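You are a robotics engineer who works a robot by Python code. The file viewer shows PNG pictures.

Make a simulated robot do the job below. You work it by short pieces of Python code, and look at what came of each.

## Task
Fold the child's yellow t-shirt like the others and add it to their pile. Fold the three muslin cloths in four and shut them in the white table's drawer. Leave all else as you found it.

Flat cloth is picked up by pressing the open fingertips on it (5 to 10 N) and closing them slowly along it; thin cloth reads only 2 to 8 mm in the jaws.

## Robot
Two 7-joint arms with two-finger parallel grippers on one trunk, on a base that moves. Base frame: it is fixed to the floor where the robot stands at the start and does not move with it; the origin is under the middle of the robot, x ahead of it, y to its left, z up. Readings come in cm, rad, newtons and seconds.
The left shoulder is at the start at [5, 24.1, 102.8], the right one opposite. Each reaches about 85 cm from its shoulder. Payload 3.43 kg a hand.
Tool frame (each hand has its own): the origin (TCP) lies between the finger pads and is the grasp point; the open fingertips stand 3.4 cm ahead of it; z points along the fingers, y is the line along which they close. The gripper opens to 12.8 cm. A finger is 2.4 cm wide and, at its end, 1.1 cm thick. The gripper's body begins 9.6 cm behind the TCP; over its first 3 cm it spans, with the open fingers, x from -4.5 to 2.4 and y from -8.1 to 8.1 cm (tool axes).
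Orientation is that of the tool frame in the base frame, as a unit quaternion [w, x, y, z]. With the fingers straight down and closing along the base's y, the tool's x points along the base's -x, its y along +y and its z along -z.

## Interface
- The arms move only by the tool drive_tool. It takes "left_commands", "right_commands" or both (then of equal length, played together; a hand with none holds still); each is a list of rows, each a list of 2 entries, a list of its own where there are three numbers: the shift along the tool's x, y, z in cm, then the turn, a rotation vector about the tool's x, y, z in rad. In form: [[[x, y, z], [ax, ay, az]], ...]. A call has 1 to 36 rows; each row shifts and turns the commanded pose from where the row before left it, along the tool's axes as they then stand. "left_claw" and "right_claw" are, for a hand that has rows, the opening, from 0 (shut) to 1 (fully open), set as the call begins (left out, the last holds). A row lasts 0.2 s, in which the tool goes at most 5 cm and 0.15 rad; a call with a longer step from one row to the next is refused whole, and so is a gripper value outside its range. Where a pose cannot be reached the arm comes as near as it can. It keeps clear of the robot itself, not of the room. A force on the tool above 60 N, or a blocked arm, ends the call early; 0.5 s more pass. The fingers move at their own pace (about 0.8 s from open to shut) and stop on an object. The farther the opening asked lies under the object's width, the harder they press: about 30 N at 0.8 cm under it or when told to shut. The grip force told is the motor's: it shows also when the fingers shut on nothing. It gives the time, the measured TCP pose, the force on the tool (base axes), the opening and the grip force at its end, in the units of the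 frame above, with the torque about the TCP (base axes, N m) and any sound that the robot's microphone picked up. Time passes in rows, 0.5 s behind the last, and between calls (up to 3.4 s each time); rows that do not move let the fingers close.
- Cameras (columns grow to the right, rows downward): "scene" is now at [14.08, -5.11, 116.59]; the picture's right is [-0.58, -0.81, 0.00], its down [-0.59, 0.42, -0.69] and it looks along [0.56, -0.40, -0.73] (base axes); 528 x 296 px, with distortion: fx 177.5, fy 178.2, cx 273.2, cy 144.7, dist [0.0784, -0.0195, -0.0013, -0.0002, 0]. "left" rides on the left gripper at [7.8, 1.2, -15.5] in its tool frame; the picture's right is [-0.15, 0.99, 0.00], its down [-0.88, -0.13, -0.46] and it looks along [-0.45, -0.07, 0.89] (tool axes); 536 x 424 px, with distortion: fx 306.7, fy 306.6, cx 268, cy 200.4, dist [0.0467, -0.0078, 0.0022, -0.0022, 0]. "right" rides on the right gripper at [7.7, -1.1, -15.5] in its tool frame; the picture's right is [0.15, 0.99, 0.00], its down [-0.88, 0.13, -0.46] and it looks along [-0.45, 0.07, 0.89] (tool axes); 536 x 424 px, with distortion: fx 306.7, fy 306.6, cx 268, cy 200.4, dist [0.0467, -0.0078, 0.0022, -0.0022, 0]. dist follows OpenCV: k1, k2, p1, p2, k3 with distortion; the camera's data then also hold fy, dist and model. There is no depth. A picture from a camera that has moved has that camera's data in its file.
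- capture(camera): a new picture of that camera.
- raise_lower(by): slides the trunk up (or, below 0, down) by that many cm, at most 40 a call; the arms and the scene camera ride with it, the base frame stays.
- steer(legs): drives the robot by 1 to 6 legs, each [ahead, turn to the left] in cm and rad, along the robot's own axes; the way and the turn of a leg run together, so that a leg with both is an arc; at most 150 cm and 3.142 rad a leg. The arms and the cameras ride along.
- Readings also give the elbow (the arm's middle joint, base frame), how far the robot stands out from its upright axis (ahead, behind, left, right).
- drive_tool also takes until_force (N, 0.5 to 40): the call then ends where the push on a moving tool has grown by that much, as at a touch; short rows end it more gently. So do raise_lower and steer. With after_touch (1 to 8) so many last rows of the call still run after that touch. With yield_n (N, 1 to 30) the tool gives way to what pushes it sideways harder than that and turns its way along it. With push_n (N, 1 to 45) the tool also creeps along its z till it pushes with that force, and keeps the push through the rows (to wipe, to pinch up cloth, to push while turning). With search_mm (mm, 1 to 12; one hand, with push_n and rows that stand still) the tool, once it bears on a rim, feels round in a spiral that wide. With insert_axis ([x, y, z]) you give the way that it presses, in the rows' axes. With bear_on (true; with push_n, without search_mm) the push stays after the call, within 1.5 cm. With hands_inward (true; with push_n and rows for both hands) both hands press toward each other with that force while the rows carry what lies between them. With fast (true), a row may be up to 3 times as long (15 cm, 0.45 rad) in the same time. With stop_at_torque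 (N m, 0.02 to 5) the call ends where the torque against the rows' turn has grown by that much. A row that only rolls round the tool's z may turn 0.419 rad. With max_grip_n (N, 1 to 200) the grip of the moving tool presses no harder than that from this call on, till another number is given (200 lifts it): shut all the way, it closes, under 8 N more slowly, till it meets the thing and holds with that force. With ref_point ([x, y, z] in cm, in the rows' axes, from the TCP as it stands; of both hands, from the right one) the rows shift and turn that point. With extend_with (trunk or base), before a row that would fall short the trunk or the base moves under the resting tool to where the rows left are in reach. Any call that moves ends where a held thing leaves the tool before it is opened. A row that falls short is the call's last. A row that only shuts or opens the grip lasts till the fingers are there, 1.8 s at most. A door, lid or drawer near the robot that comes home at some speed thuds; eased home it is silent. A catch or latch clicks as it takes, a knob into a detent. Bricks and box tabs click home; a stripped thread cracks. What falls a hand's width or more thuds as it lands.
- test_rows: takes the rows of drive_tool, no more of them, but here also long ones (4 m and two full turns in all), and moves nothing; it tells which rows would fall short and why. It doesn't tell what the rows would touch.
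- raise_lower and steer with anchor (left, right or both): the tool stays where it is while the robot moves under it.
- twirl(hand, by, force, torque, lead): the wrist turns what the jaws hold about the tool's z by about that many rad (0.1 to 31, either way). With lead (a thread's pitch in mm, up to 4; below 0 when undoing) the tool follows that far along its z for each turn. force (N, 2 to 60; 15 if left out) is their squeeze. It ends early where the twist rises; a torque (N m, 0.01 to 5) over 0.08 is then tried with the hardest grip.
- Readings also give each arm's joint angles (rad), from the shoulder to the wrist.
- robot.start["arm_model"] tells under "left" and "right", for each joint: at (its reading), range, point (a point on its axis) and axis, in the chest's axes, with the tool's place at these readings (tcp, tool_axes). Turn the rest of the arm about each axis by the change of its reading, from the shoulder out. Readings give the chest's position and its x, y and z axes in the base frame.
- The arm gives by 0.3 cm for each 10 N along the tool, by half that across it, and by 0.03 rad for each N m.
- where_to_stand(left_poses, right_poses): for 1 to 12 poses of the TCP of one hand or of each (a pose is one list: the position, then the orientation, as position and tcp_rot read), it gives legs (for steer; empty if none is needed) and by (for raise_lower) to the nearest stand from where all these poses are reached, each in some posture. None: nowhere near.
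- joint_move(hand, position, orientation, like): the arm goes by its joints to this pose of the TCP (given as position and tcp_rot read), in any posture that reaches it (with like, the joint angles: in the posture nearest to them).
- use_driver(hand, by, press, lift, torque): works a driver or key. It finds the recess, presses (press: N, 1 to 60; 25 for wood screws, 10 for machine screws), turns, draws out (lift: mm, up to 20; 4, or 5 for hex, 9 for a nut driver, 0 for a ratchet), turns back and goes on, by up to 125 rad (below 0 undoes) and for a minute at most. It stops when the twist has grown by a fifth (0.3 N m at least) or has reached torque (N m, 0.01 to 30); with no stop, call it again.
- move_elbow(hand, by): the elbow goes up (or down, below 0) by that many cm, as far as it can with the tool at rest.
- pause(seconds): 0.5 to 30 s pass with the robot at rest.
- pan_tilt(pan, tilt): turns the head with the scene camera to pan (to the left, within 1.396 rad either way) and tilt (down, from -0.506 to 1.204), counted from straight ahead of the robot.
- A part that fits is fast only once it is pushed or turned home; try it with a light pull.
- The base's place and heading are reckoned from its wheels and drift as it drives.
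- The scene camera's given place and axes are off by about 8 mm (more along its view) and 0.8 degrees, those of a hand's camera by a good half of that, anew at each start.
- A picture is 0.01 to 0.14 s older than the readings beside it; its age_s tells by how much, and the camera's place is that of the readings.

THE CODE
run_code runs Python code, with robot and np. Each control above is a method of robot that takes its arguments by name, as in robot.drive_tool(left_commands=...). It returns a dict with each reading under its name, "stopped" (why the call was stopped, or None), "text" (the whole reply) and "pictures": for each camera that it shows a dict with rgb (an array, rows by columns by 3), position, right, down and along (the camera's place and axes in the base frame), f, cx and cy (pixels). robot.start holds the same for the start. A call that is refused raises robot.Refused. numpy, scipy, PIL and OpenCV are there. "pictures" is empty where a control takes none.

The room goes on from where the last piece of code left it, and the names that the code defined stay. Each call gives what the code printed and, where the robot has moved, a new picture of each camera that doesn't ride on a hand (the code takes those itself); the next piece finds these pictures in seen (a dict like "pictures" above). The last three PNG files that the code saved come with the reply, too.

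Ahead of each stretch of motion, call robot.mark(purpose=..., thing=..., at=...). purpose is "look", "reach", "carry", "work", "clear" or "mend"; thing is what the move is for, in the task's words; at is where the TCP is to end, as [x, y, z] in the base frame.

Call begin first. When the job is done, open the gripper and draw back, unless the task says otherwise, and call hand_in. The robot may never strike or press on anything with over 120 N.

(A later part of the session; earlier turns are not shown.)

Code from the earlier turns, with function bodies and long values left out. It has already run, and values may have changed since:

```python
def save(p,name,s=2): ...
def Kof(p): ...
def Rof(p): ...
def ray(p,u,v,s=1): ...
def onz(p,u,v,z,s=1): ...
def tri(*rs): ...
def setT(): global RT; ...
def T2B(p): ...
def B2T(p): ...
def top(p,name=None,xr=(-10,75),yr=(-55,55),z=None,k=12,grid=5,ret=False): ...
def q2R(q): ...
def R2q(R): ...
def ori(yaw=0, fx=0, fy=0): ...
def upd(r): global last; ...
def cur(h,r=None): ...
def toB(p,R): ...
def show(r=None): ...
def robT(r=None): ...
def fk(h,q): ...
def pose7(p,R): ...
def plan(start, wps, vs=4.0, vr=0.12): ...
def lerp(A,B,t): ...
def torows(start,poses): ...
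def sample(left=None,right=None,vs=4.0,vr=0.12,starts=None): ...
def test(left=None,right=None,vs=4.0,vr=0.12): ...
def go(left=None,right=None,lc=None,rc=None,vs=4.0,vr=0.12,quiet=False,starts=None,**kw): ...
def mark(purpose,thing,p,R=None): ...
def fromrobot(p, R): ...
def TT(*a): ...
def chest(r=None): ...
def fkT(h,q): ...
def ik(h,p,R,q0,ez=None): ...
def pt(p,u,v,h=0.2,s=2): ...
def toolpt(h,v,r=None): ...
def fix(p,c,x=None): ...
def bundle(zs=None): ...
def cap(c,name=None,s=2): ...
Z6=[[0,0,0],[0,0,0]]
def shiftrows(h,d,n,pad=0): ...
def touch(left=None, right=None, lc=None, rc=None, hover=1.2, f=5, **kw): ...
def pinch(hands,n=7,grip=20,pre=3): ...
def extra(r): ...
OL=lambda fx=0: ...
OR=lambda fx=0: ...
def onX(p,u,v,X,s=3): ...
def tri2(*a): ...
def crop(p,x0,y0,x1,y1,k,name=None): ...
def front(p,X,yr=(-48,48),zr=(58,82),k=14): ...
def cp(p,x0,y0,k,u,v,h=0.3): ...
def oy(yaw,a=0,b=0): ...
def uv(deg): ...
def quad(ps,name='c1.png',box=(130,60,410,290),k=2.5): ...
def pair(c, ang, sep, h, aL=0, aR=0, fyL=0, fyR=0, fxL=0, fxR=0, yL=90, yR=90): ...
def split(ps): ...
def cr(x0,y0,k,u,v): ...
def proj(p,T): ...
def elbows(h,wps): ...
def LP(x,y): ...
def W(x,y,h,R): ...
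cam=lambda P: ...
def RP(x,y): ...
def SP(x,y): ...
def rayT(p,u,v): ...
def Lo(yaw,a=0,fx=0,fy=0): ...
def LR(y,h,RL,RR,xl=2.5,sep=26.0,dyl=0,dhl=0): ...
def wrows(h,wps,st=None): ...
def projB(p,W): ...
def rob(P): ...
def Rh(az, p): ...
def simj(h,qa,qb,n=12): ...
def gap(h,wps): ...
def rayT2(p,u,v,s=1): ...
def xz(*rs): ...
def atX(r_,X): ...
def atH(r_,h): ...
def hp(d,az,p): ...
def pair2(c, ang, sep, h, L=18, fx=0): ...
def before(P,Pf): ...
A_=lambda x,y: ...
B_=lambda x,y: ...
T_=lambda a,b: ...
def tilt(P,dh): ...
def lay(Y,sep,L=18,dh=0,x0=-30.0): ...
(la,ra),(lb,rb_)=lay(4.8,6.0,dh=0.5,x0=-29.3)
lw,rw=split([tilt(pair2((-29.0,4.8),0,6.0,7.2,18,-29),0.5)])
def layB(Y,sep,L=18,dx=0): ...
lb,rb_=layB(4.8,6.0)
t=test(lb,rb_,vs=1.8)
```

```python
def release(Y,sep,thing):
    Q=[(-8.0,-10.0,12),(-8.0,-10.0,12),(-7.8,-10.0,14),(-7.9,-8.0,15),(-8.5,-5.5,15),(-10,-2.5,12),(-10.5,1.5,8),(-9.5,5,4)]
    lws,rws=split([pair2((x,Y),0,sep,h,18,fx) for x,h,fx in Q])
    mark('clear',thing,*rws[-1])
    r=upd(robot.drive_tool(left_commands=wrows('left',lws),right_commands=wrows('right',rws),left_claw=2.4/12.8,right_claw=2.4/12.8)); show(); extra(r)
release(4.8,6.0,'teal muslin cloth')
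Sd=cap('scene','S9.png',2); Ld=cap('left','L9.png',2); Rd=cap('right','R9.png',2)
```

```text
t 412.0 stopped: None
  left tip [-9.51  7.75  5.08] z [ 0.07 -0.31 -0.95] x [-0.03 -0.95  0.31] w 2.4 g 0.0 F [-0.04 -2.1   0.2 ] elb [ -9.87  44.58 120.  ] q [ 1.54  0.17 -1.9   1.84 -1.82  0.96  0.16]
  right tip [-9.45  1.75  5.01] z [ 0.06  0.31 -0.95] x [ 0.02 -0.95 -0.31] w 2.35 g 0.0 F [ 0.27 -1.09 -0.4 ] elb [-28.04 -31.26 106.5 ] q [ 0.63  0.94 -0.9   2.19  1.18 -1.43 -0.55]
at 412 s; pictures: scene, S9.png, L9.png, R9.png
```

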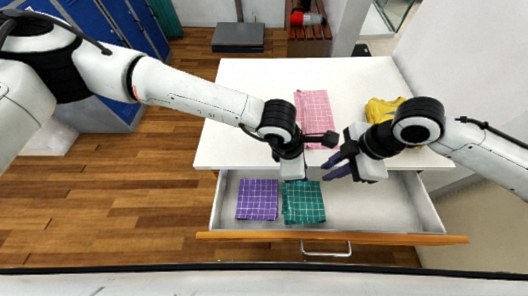

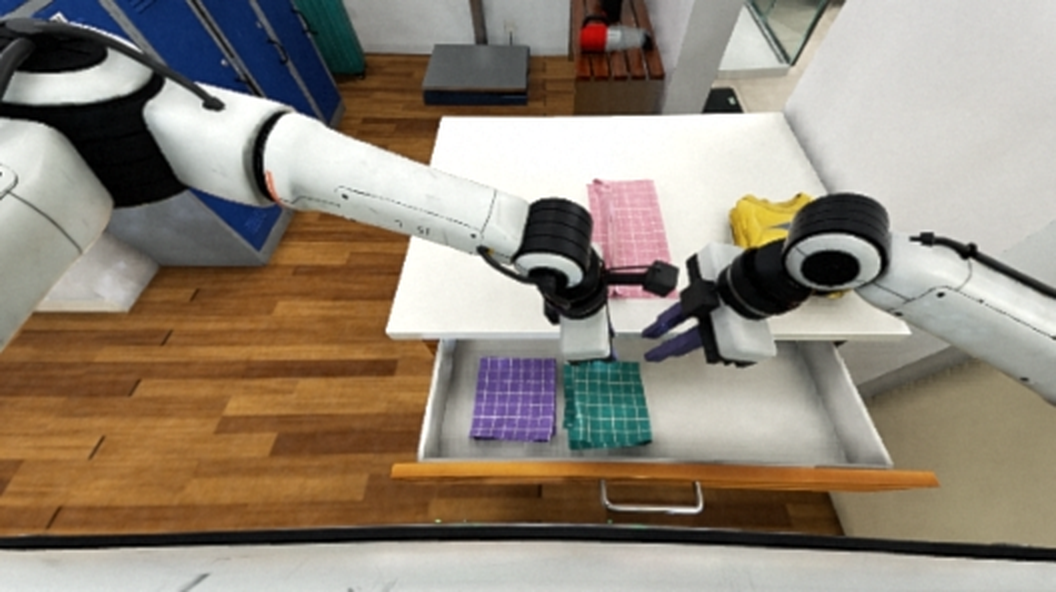

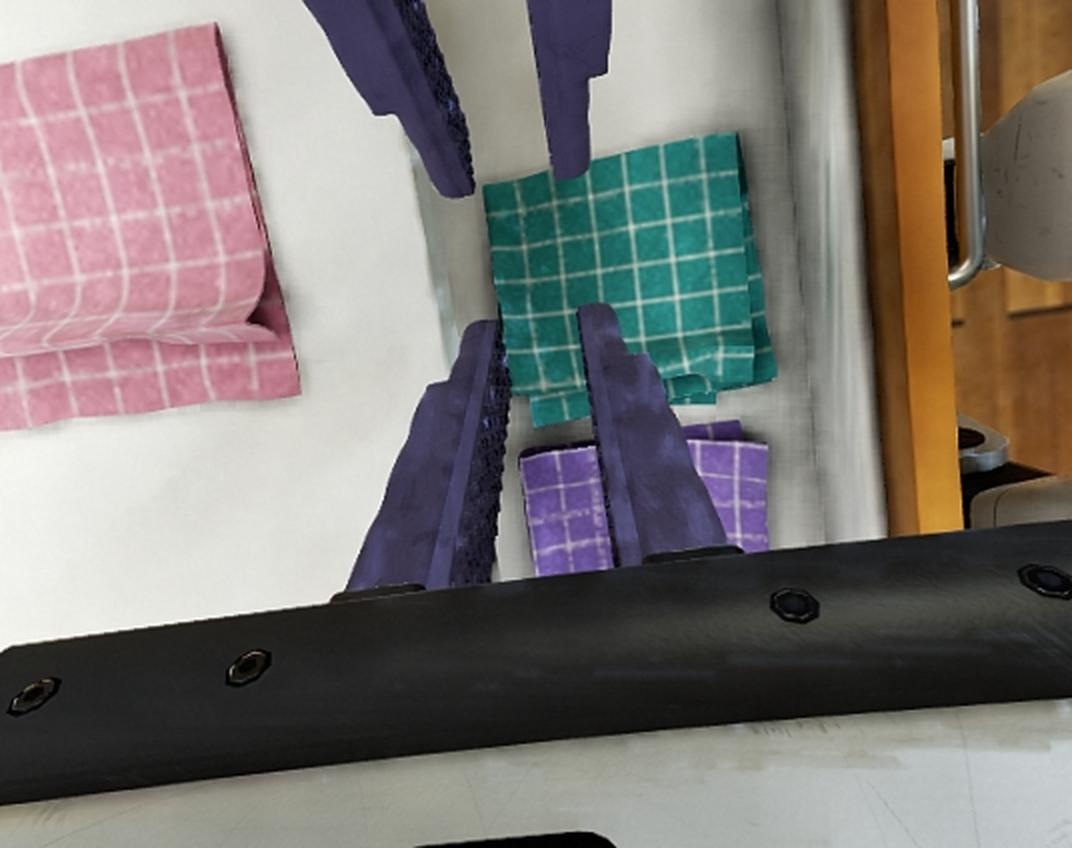

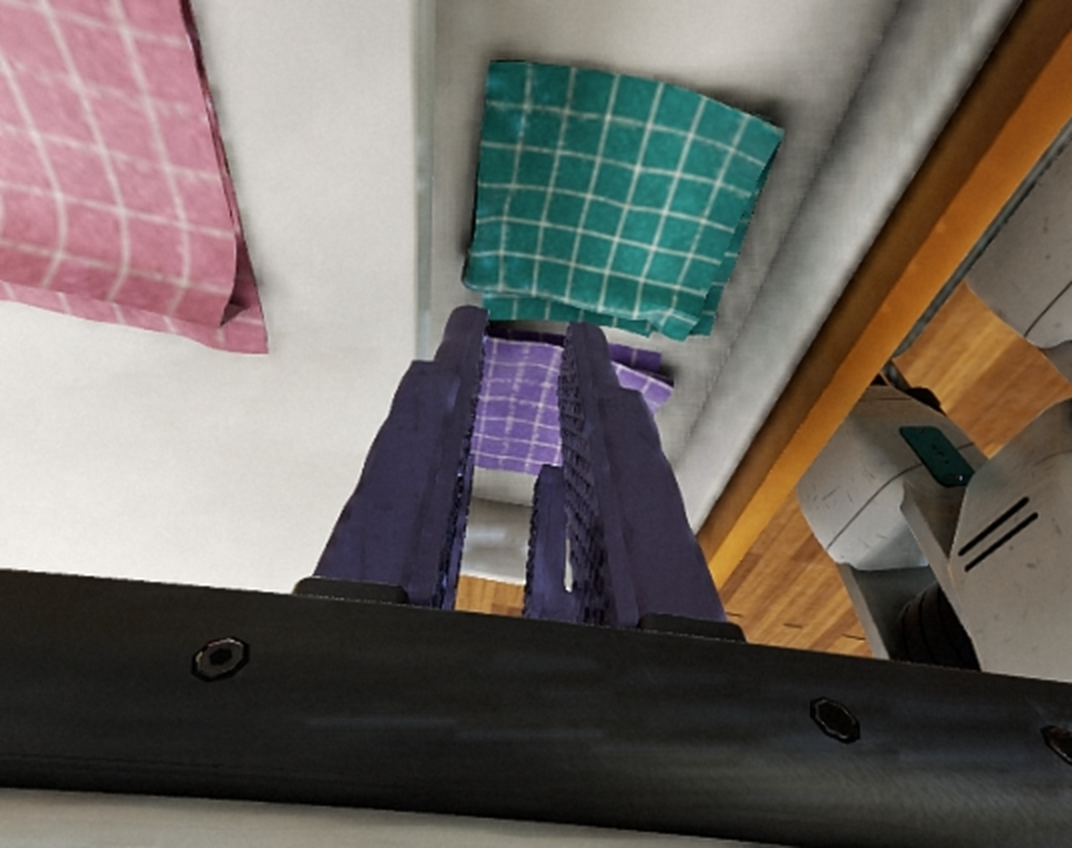

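```python
mark('reach','pink muslin cloth',np.array([16.6,2,5.]))
r=upd(robot.steer(legs=[[1.7,-0.135]])); extra(r); print(robT())
HL,HR=pair2((16.5,3.0),0,9.0,5.5)
t=test([HL],[HR]); t2=test(*split([(HL,HR),pair2((16.6,3),0,9,0.5),pair2((16.6,0.7),0,8.2,0.5)]))
if 'every row' in t2['text']:
    r=go([HL],[HR],lc=4.2,rc=4.2)
    Sd=cap('scene'); Ld=cap('left','L9.png',2); Rd=cap('right','R9.png',2)
```

```text
(array([-43.64,  16.96]), -0.13200000000000006, 121.58)
7 rows: every row is in reach
9 rows: every row is in reach
t 415.2 stopped: None
  left tip [16.43  7.45  5.53] z [-0.   -0.31 -0.95] x [-0.01 -0.95  0.31] w 4.2 g 0.0 F [ 0.49 -0.11  0.4 ] elb [ -5.45  35.49 116.7 ] q [ 1.42  0.04 -1.68  0.7  -1.33  1.16 -0.85]
  right tip [16.49 -1.51  5.5 ] z [ 0.    0.31 -0.95] x [ 0.   -0.95 -0.31] w 4.15 g 0.0 F [ 0.34 -1.49 -0.7 ] elb [-13.25 -14.41 112.3 ] q [ 1.23  0.14 -0.97  0.58  1.25 -1.5  -1.38]
   ["left joints allow a turn about the tool's z of: [2.094, -3.84]", "right joints allow a turn about the tool's z of: [4.363, -1.571]"]
at 415 s; pictures: scene, L9.png, R9.png
```

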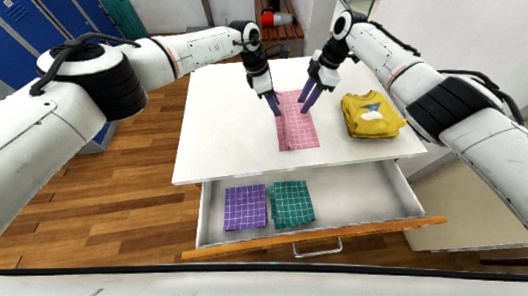

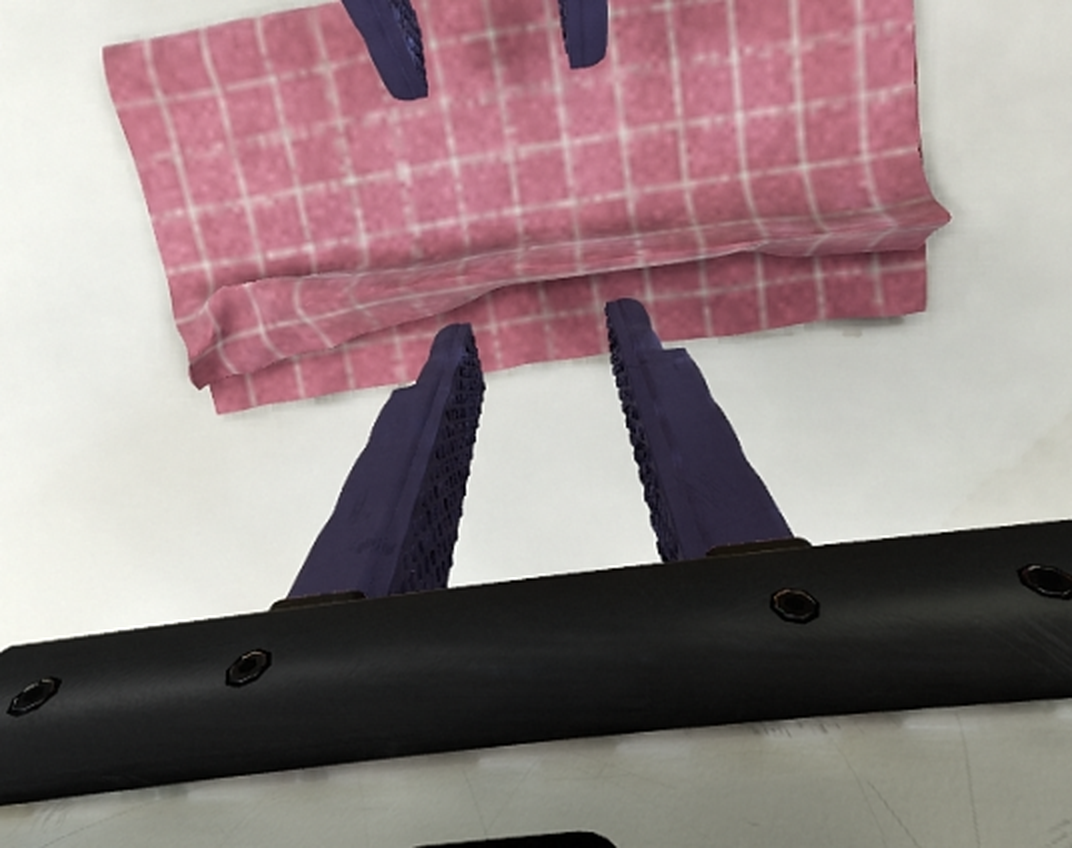

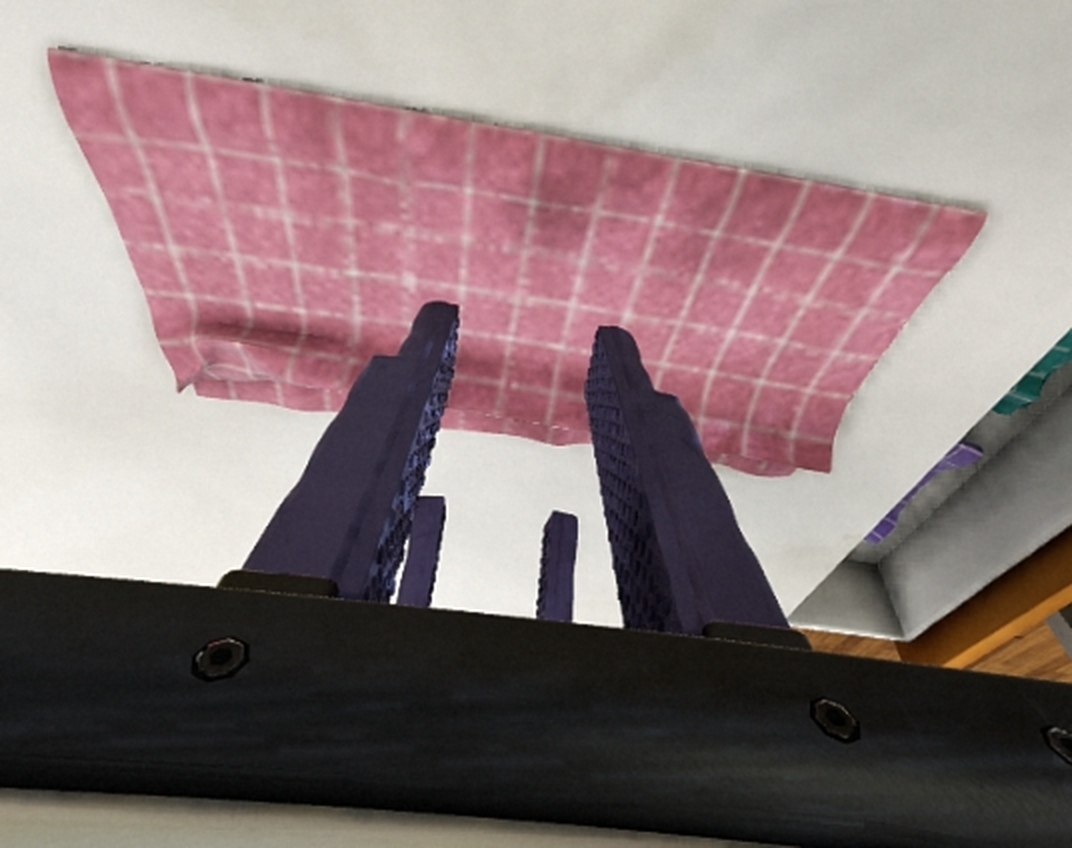

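```python
show()
Ld=cap('left','Ld.png'); Rd=cap('right','Rd.png'); Sd=cap('scene','Sd.png',3)
for nm,p,u,v in [('farfold L',Ld,104,47),('farfold R',Rd,50,48),('nearfold R',Rd,987,213),('lower far open',Ld,217,414),('lower near open',Ld,926,312),('ridge foot',Ld,545,280),('lower edge mid',Ld,550,355)]:
    print(nm,pt(p,u,v,0.3))
```

```text
t 415.2 stopped: None
  left tip [16.43  7.45  5.53] z [-0.   -0.31 -0.95] x [-0.01 -0.95  0.31] w 4.2 g 0.0 F [ 0.49 -0.11  0.4 ] elb [ -5.45  35.49 116.7 ] q [ 1.42  0.04 -1.68  0.7  -1.33  1.16 -0.85]
  right tip [16.49 -1.51  5.5 ] z [ 0.    0.31 -0.95] x [ 0.   -0.95 -0.31] w 4.15 g 0.0 F [ 0.34 -1.49 -0.7 ] elb [-13.25 -14.41 112.3 ] q [ 1.23  0.14 -0.97  0.58  1.25 -1.5  -1.38]
farfold L [31.68 -6.21]
farfold R [31.48 -6.02]
nearfold R [ 1.68 -5.86]
lower far open [30.88  8.45]
lower near open [1.67 8.62]
ridge foot [16.24  5.03]
lower edge mid [16.5   8.07]
at 415 s; pictures: Ld.png, Rd.png, Sd.png
```

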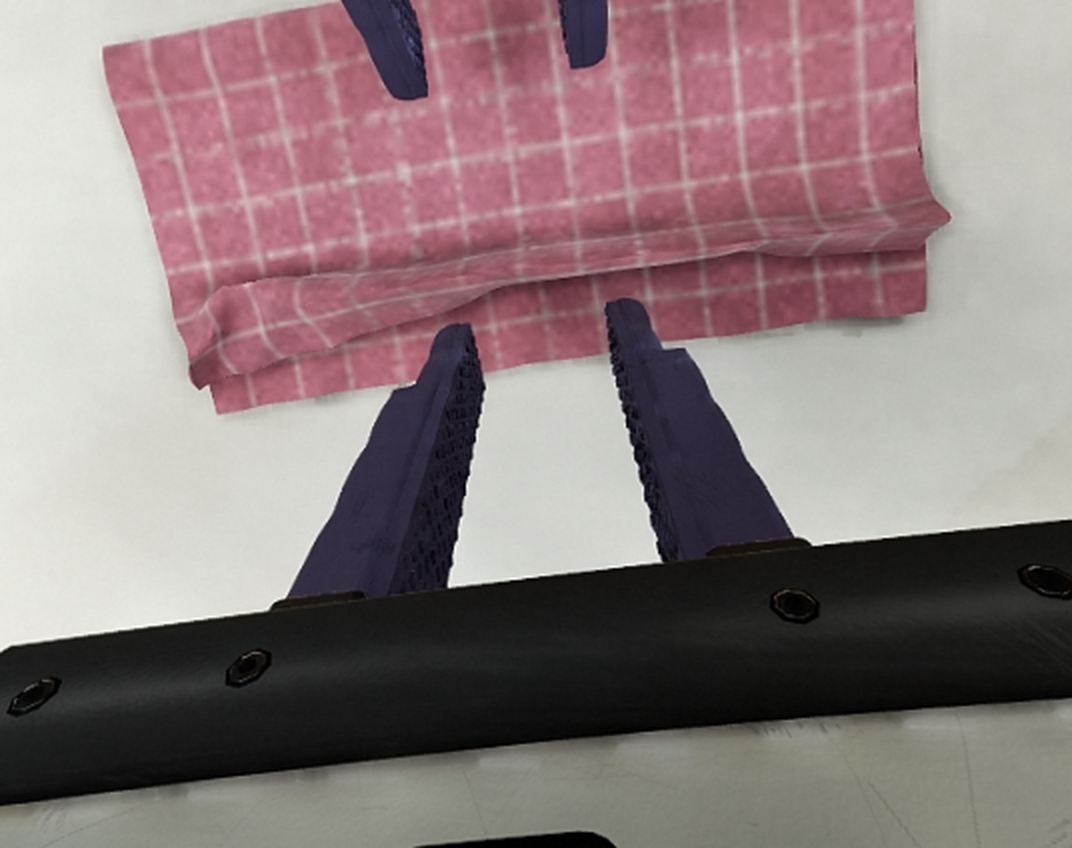

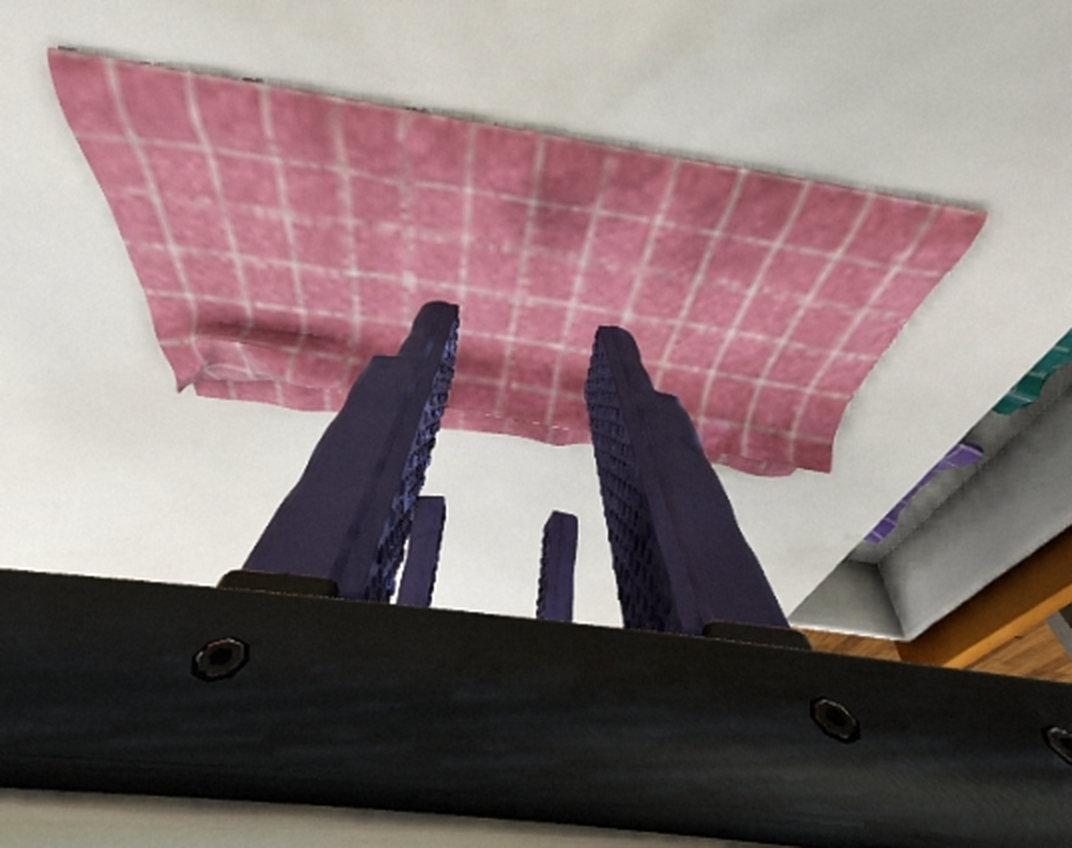

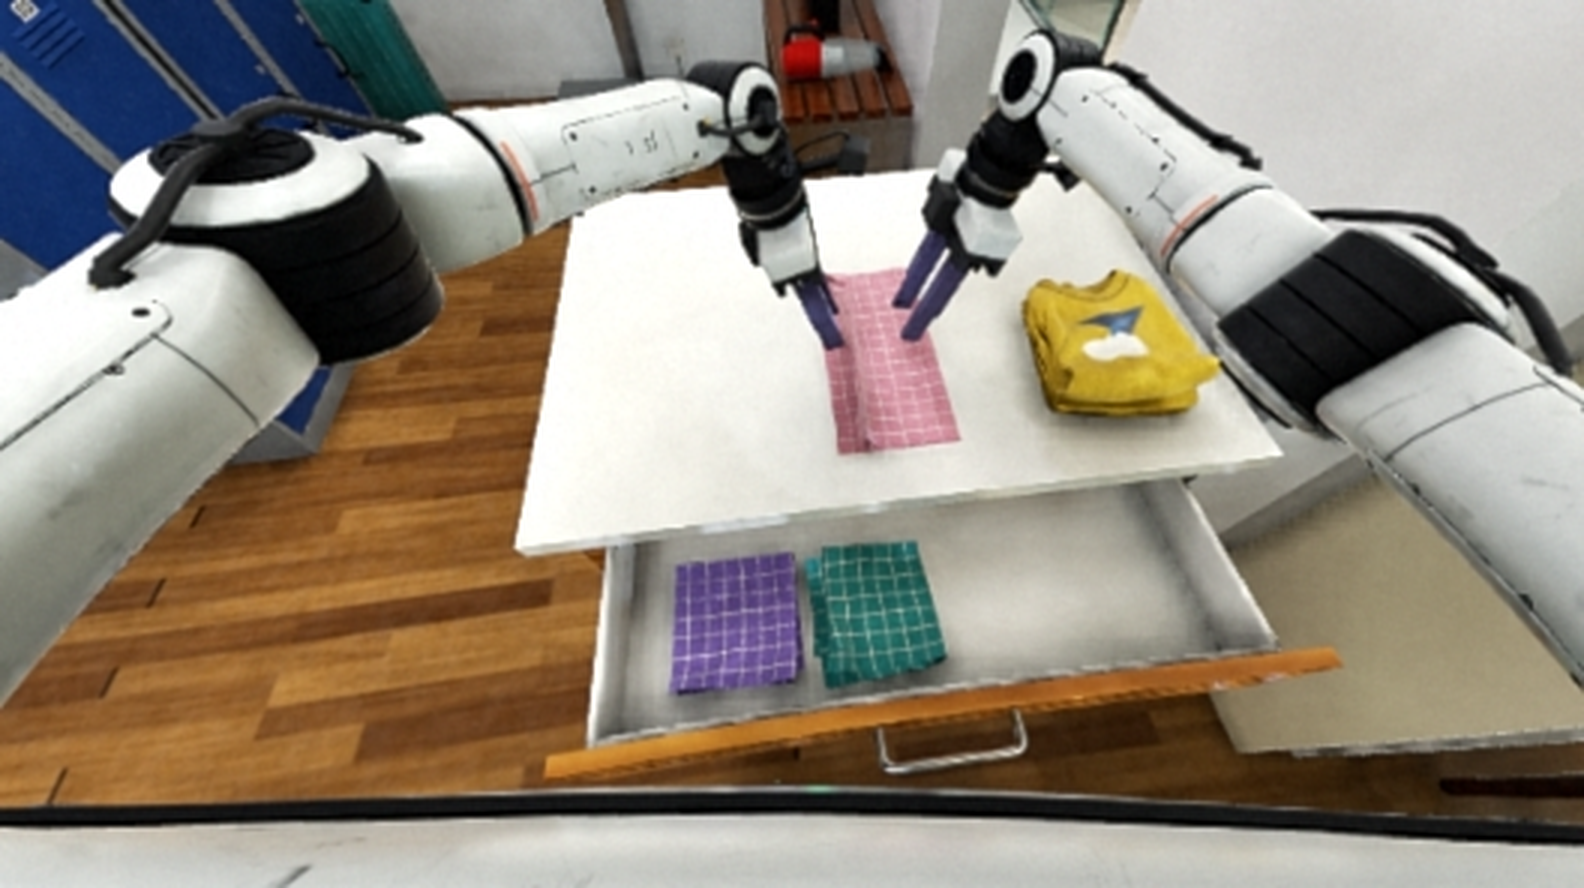

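```python
PL,PR=pair2((16.6,2.6),0,8.2,0.5)
print(PL[0],PR[0])
t=test([PL],[PR])
if 'every row' in t['text']:
    mark('work','pink muslin cloth',*PR)
    r=touch([PL],[PR],hover=1.0); show(r)
    Le=cap('left','Le.png')
```

```text
[16.6  6.7  0.5] [16.6 -1.5  0.5]
2 rows: every row is in reach
   ["left joints allow a turn about the tool's z of: [2.094, -4.014]", "right joints allow a turn about the tool's z of: [4.538, -1.571]"]
t 417.5 stopped: stopped in row 4 (left hand): the force on the tool changed by as much as was asked; the commanded pose now lies on the row's line, as far along as the tool got
  left tip [16.77  6.65  0.76] z [ 0.   -0.31 -0.95] x [ 0.   -0.95  0.31] w 4.2 g 0.0 F [ 0.56 -0.52 -1.  ] elb [ -6.75  32.05 113.9 ] q [ 1.33 -0.07 -1.68  0.47 -1.33  1.12 -0.96]
  right tip [16.63 -1.47  0.74] z [ 0.    0.3  -0.95] x [ 0.   -0.95 -0.3 ] w 4.15 g 0.1 F [0.31 0.03 0.2 ] elb [-12.91 -11.51 111.8 ] q [ 1.21  0.05 -0.96  0.36  1.22 -1.4  -1.51]
   ["left joints allow a turn about the tool's z of: [2.094, -4.014]", "right joints allow a turn about the tool's z of: [4.538, -1.396]", "stopped in row 4 (left hand): the force on the tool changed by as much as was asked; the commanded pose now lies on the row's line, as far along as the tool got"]
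t 417.5 stopped: stopped in row 4 (left hand): the force on the tool changed by as much as was asked; the commanded pose now lies on the row's line, as far along as the tool got
  left tip [16.77  6.65  0.76] z [ 0.   -0.31 -0.95] x [ 0.   -0.95  0.31] w 4.2 g 0.0 F [ 0.56 -0.52 -1.  ] elb [ -6.75  32.05 113.9 ] q [ 1.33 -0.07 -1.68  0.47 -1.33  1.12 -0.96]
  right tip [16.63 -1.47  0.74] z [ 0.    0.3  -0.95] x [ 0.   -0.95 -0.3 ] w 4.15 g 0.1 F [0.31 0.03 0.2 ] elb [-12.91 -11.51 111.8 ] q [ 1.21  0.05 -0.96  0.36  1.22 -1.4  -1.51]
at 417 s; pictures: scene, Le.png
```

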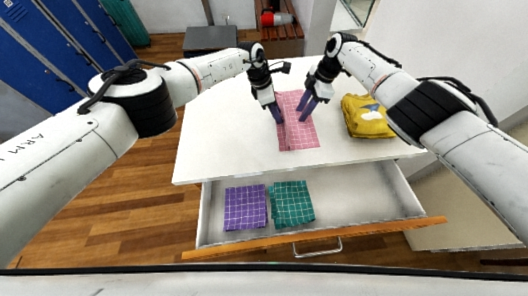

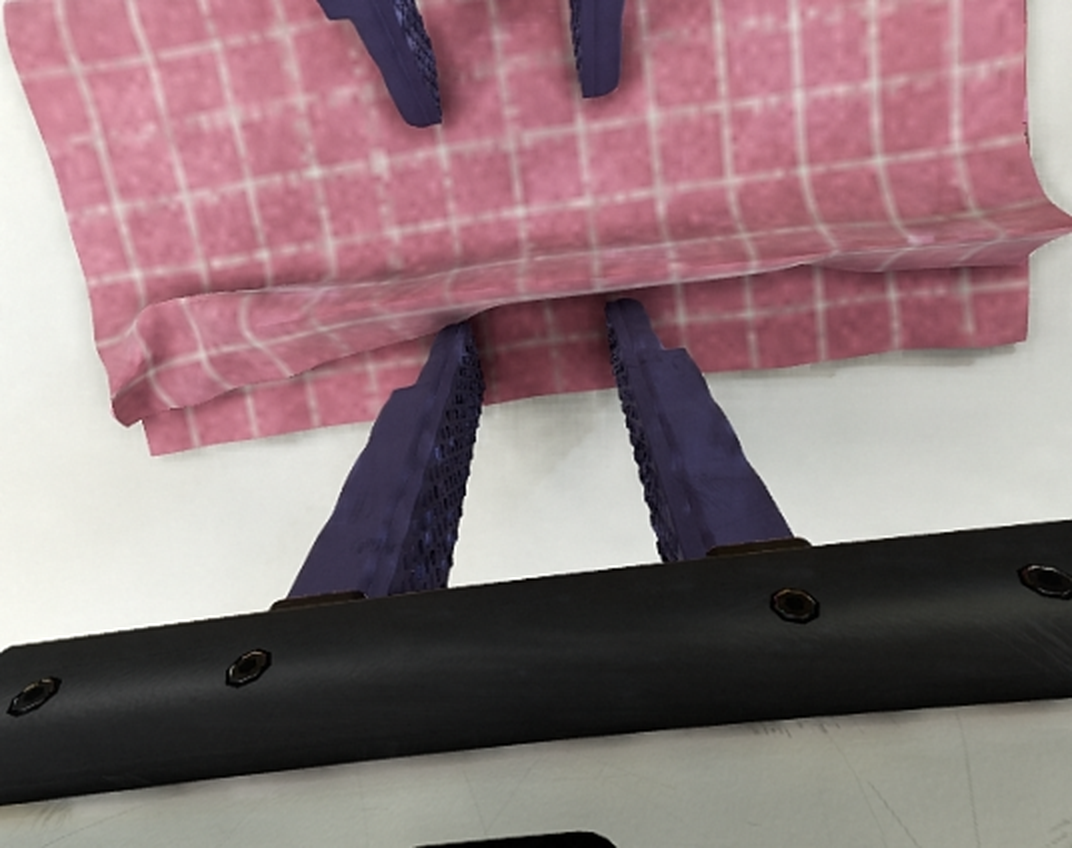

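```python
mark('work','pink muslin cloth',np.array([16.6,-3.5,0.5]),PR[1])
rr=[Z6]*3+shiftrows('right',[0,-2.0,0],4)
r=upd(robot.drive_tool(left_commands=[Z6]*7,right_commands=rr,push_n=5)); show(); extra(r)
Le=cap('left','Le.png'); Re=cap('right','Re.png')
```

```text
t 419.3 stopped: None
  left tip [16.73  6.59  0.73] z [ 0.01 -0.31 -0.95] x [ 0.   -0.95  0.31] w 4.2 g 0.0 F [ 1.91 -1.55  6.6 ] elb [ -6.8   31.92 113.9 ] q [ 1.32 -0.07 -1.68  0.47 -1.34  1.11 -0.96]
  right tip [16.68 -2.9   0.71] z [ 0.    0.32 -0.95] x [-0.   -0.95 -0.32] w 4.15 g 0.1 F [0.3  4.19 8.2 ] elb [-12.58 -11.04 112.7 ] q [ 1.24  0.03 -0.94  0.25  1.23 -1.39 -1.59]
at 419 s; pictures: scene, Le.png, Re.png
```

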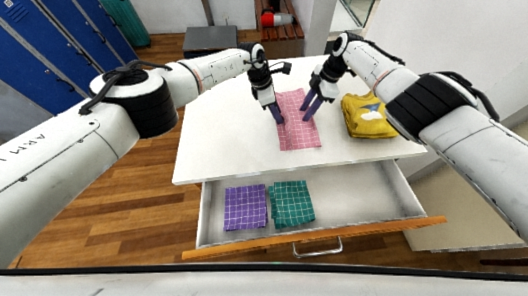

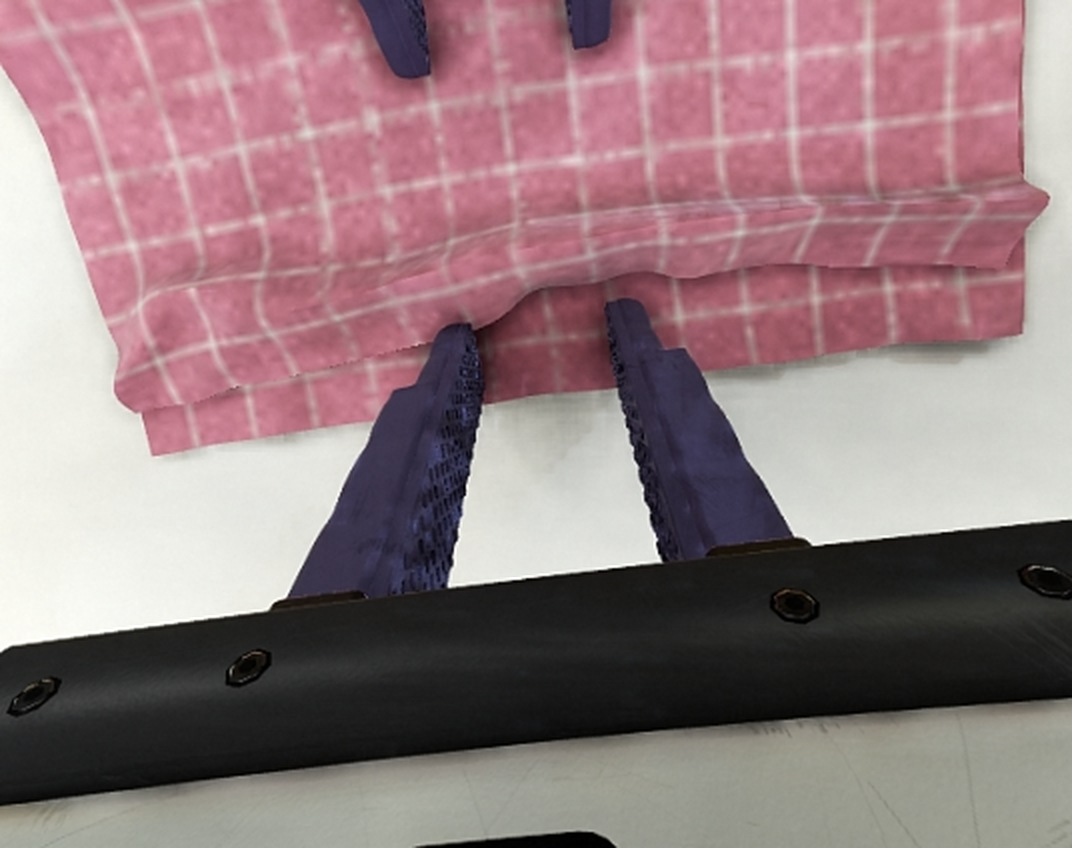

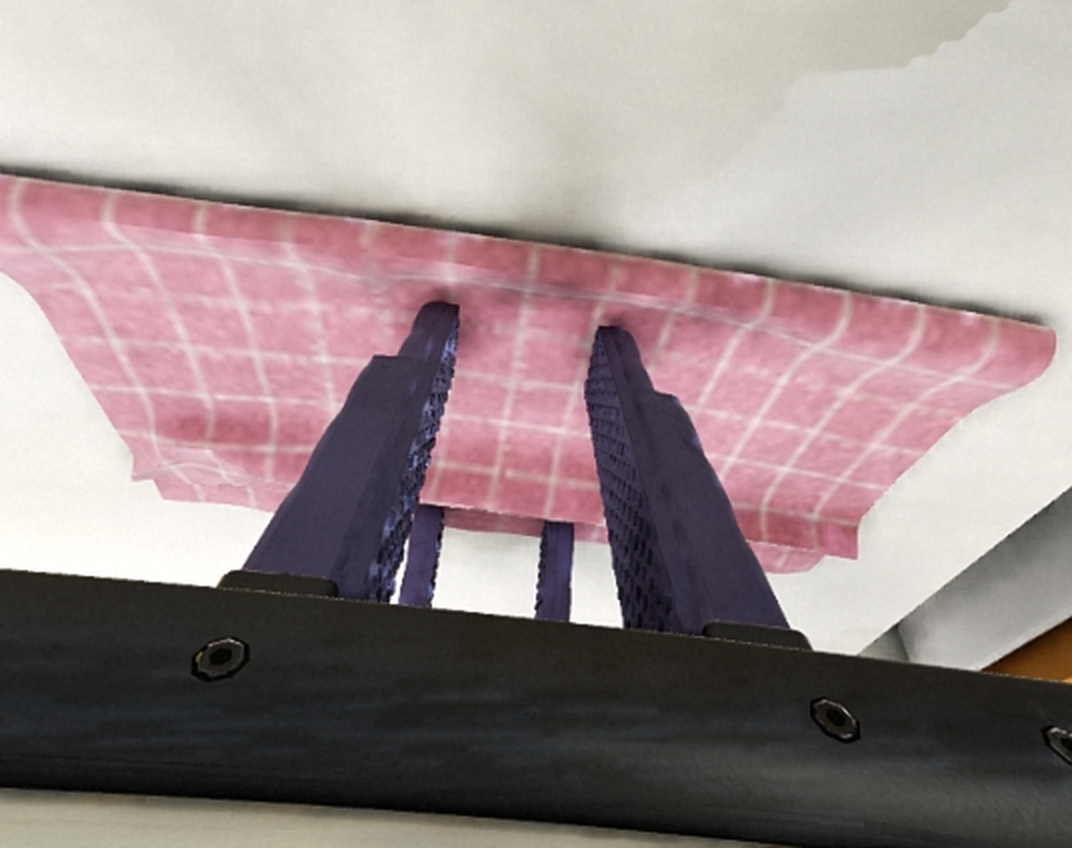

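```python
for nm,p,u,v,h in [('crest',Le,525,228,1.8),('hem',Le,545,288,0.6),('hem l',Le,440,338,0.5),('hem r',Le,690,277,0.5),('lower',Le,550,395,0.2),('fold',Re,540,240,0.8),('hem far',Le,135,412,0.5),('low far',Le,152,455,0.2),('hem near',Le,1008,266,0.5),('low near',Le,1022,333,0.2)]:
    print(nm,pt(p,u,v,h))
Se=cap('scene'); 
from PIL import Image
im=Image.fromarray(Se['rgb']).crop((255,75,345,165)).resize((900,900),Image.BICUBIC); im.save('c.png')
```

```text
crest [16.73  2.86]
hem [16.43  4.66]
hem l [20.13  5.78]
hem r [11.77  5.  ]
lower [16.78  8.22]
fold [16.79 -6.87]
hem far [30.93  6.82]
low far [30.93  8.42]
hem near [2.29 6.11]
low near [1.75 8.27]
at 419 s; pictures: c.png
```

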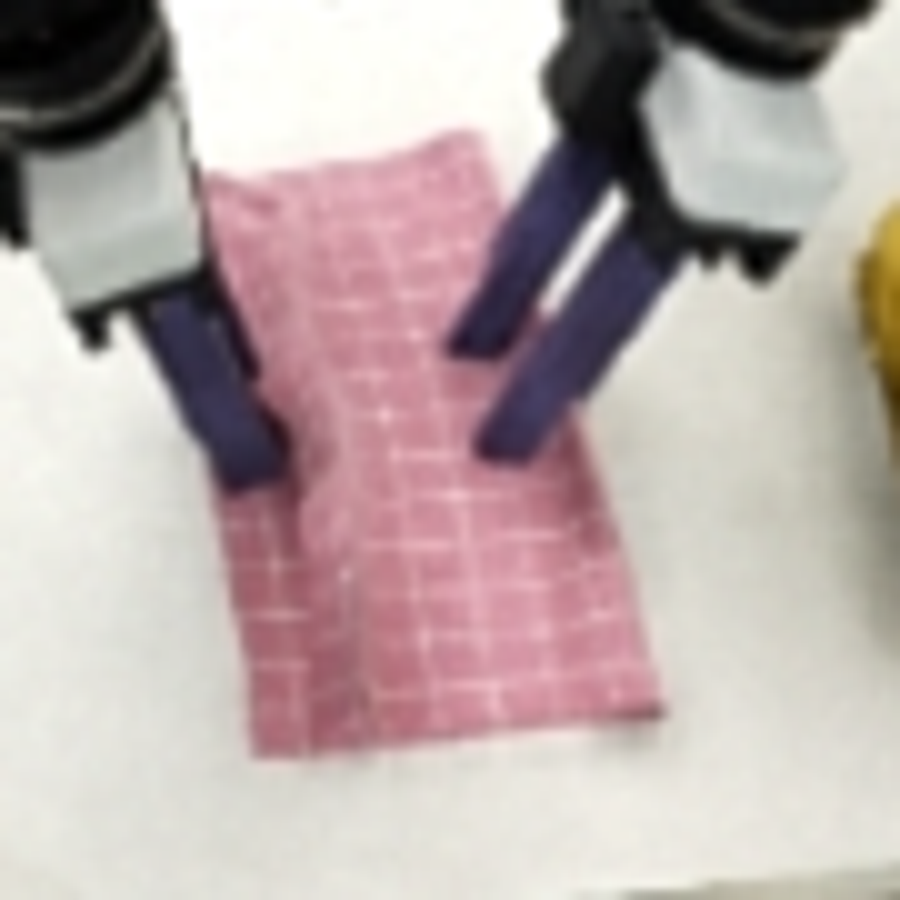

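```python
RL=PL[1]
wl=[W(16.6,6.7,2.4,RL),W(16.6,5.6,3.4,RL),W(16.6,3.6,3.2,RL),W(16.6,3.8,0.5,RL)]
t=test(wl,None,vs=1.5)
if 'every row' in t['text']:
    mark('reach','pink muslin cloth',*wl[-1])
    r=touch(wl,None,hover=1.0,vs=1.5); show(r)
    Lf=cap('left','Lf.png'); Rf=cap('right','Rf.png')
```

```text
6 rows: left hand would fall short: row 6 (row 6: the arm is stretched; short by 0.7 cm and 0.0 rad; the last pose is in reach with the trunk moved by -5.0 cm; with extend_with the robot looks for a place from which the rows are in reach)
at 419 s; pictures: scene
```

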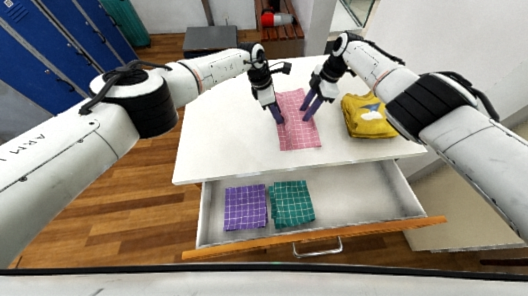

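```python
for L_ in (20,22,24):
    for y in (3.6,4.0):
        R_=ori(90,0,-L_)
        wl=[W(16.6,6.7,2.4,RL),W(16.6,5.6,3.4,R_),W(16.6,y-0.2,3.2,R_),W(16.6,y,0.2,R_)]
        print(L_,y,end=' '); t=test(wl,None,vs=1.5)
```

```text
20 3.6 6 rows: left hand would fall short: row 6 (row 6: the arm is stretched; short by 0.4 cm and 0.0 rad; the last pose is in reach with the trunk moved by -5.0 cm; with extend_with the robot looks for a place from which the rows are in reach)
20 4.0 6 rows: every row is in reach
22 3.6 6 rows: every row is in reach
22 4.0 6 rows: every row is in reach
24 3.6 6 rows: every row is in reach
24 4.0 6 rows: every row is in reach
at 419 s; pictures: scene
```

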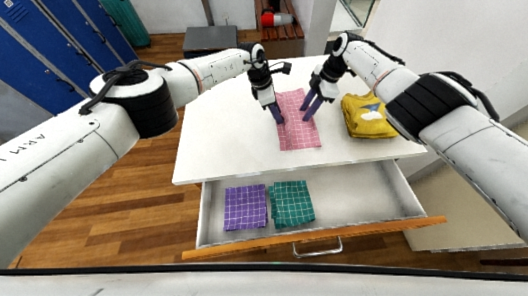

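```python
R_=ori(90,0,-23)
wl=[W(16.6,6.7,2.4,RL),W(16.6,5.6,3.4,R_),W(16.6,3.5,3.2,R_),W(16.6,3.7,0.6,R_)]
mark('reach','pink muslin cloth',*wl[-1])
r=touch(wl,None,hover=1.0,vs=1.8); show(r)
Lf=cap('left','Lf.png'); Rf=cap('right','Rf.png')
```

```text
["left joints allow a turn about the tool's z of: [1.92, -4.014]"]
t 422.4 stopped: stopped in row 3 (left hand): the force on the tool changed by as much as was asked; the commanded pose now lies on the row's line, as far along as the tool got
  left tip [16.7   3.62  0.88] z [ 0.   -0.39 -0.92] x [ 0.   -0.92  0.39] w 4.2 g 0.0 F [0.49 2.08 2.  ] elb [ -7.55  30.16 113.3 ] q [ 1.3  -0.13 -1.63  0.38 -1.3   1.09 -1.04]
  right tip [16.78 -3.09  0.74] z [ 0.    0.31 -0.95] x [-0.   -0.95 -0.31] w 4.15 g 0.1 F [-0.15 -0.4   0.9 ] elb [-12.68 -11.3  112.5 ] q [ 1.24  0.04 -0.94  0.27  1.23 -1.39 -1.58]
   ["left joints allow a turn about the tool's z of: [1.92, -4.014]", "stopped in row 3 (left hand): the force on the tool changed by as much as was asked; the commanded pose now lies on the row's line, as far along as the tool got"]
t 422.4 stopped: stopped in row 3 (left hand): the force on the tool changed by as much as was asked; the commanded pose now lies on the row's line, as far along as the tool got
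  left tip [16.7   3.62  0.88] z [ 0.   -0.39 -0.92] x [ 0.   -0.92  0.39] w 4.2 g 0.0 F [0.49 2.08 2.  ] elb [ -7.55  30.16 113.3 ] q [ 1.3  -0.13 -1.63  0.38 -1.3   1.09 -1.04]
  right tip [16.78 -3.09  0.74] z [ 0.    0.31 -0.95] x [-0.   -0.95 -0.31] w 4.15 g 0.1 F [-0.15 -0.4   0.9 ] elb [-12.68 -11.3  112.5 ] q [ 1.24  0.04 -0.94  0.27  1.23 -1.39 -1.58]
at 422 s; pictures: scene, Lf.png, Rf.png
```

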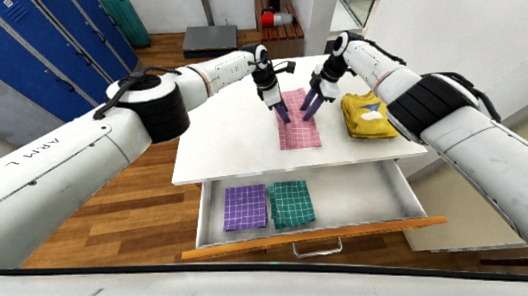

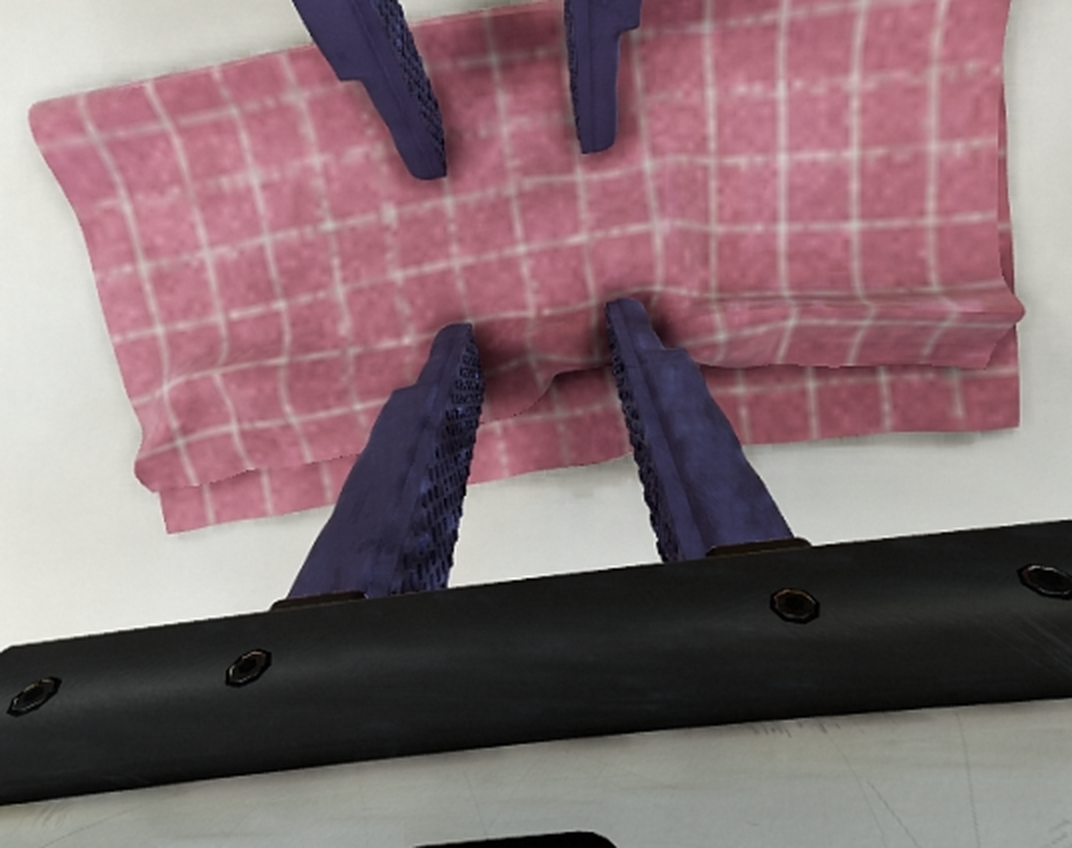

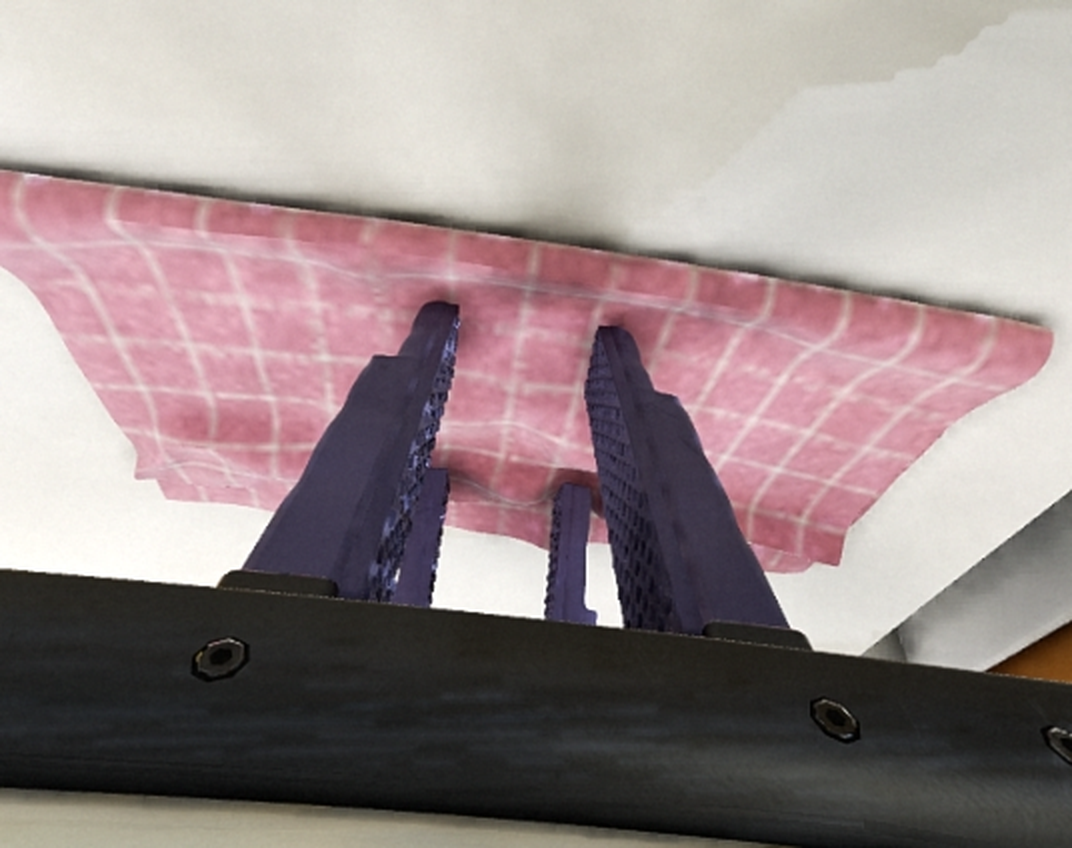

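```python
mark('work','pink muslin cloth',*cur('left'))
r=pinch(['left','right'],n=8)
Lg=cap('left','Lg.png'); Rg=cap('right','Rg.png')
```

```text
t 426.4 stopped: None
  left tip [16.9   3.42  0.86] z [ 0.   -0.39 -0.92] x [-0.   -0.92  0.39] w 1.01 g 17.4 F [-0.17  0.14 10.3 ] elb [ -8.2   28.44 113.3 ] q [ 1.29 -0.2  -1.61  0.25 -1.29  1.1  -1.11]
  right tip [16.87 -2.91  0.72] z [ 0.    0.31 -0.95] x [ 0.   -0.95 -0.31] w 0.3 g 18.3 F [0.79 0.68 7.7 ] elb [-12.23 -10.11 113.3 ] q [ 1.26  0.   -0.94  0.18  1.23 -1.37 -1.62]
at 426 s; pictures: scene, Lg.png, Rg.png
```

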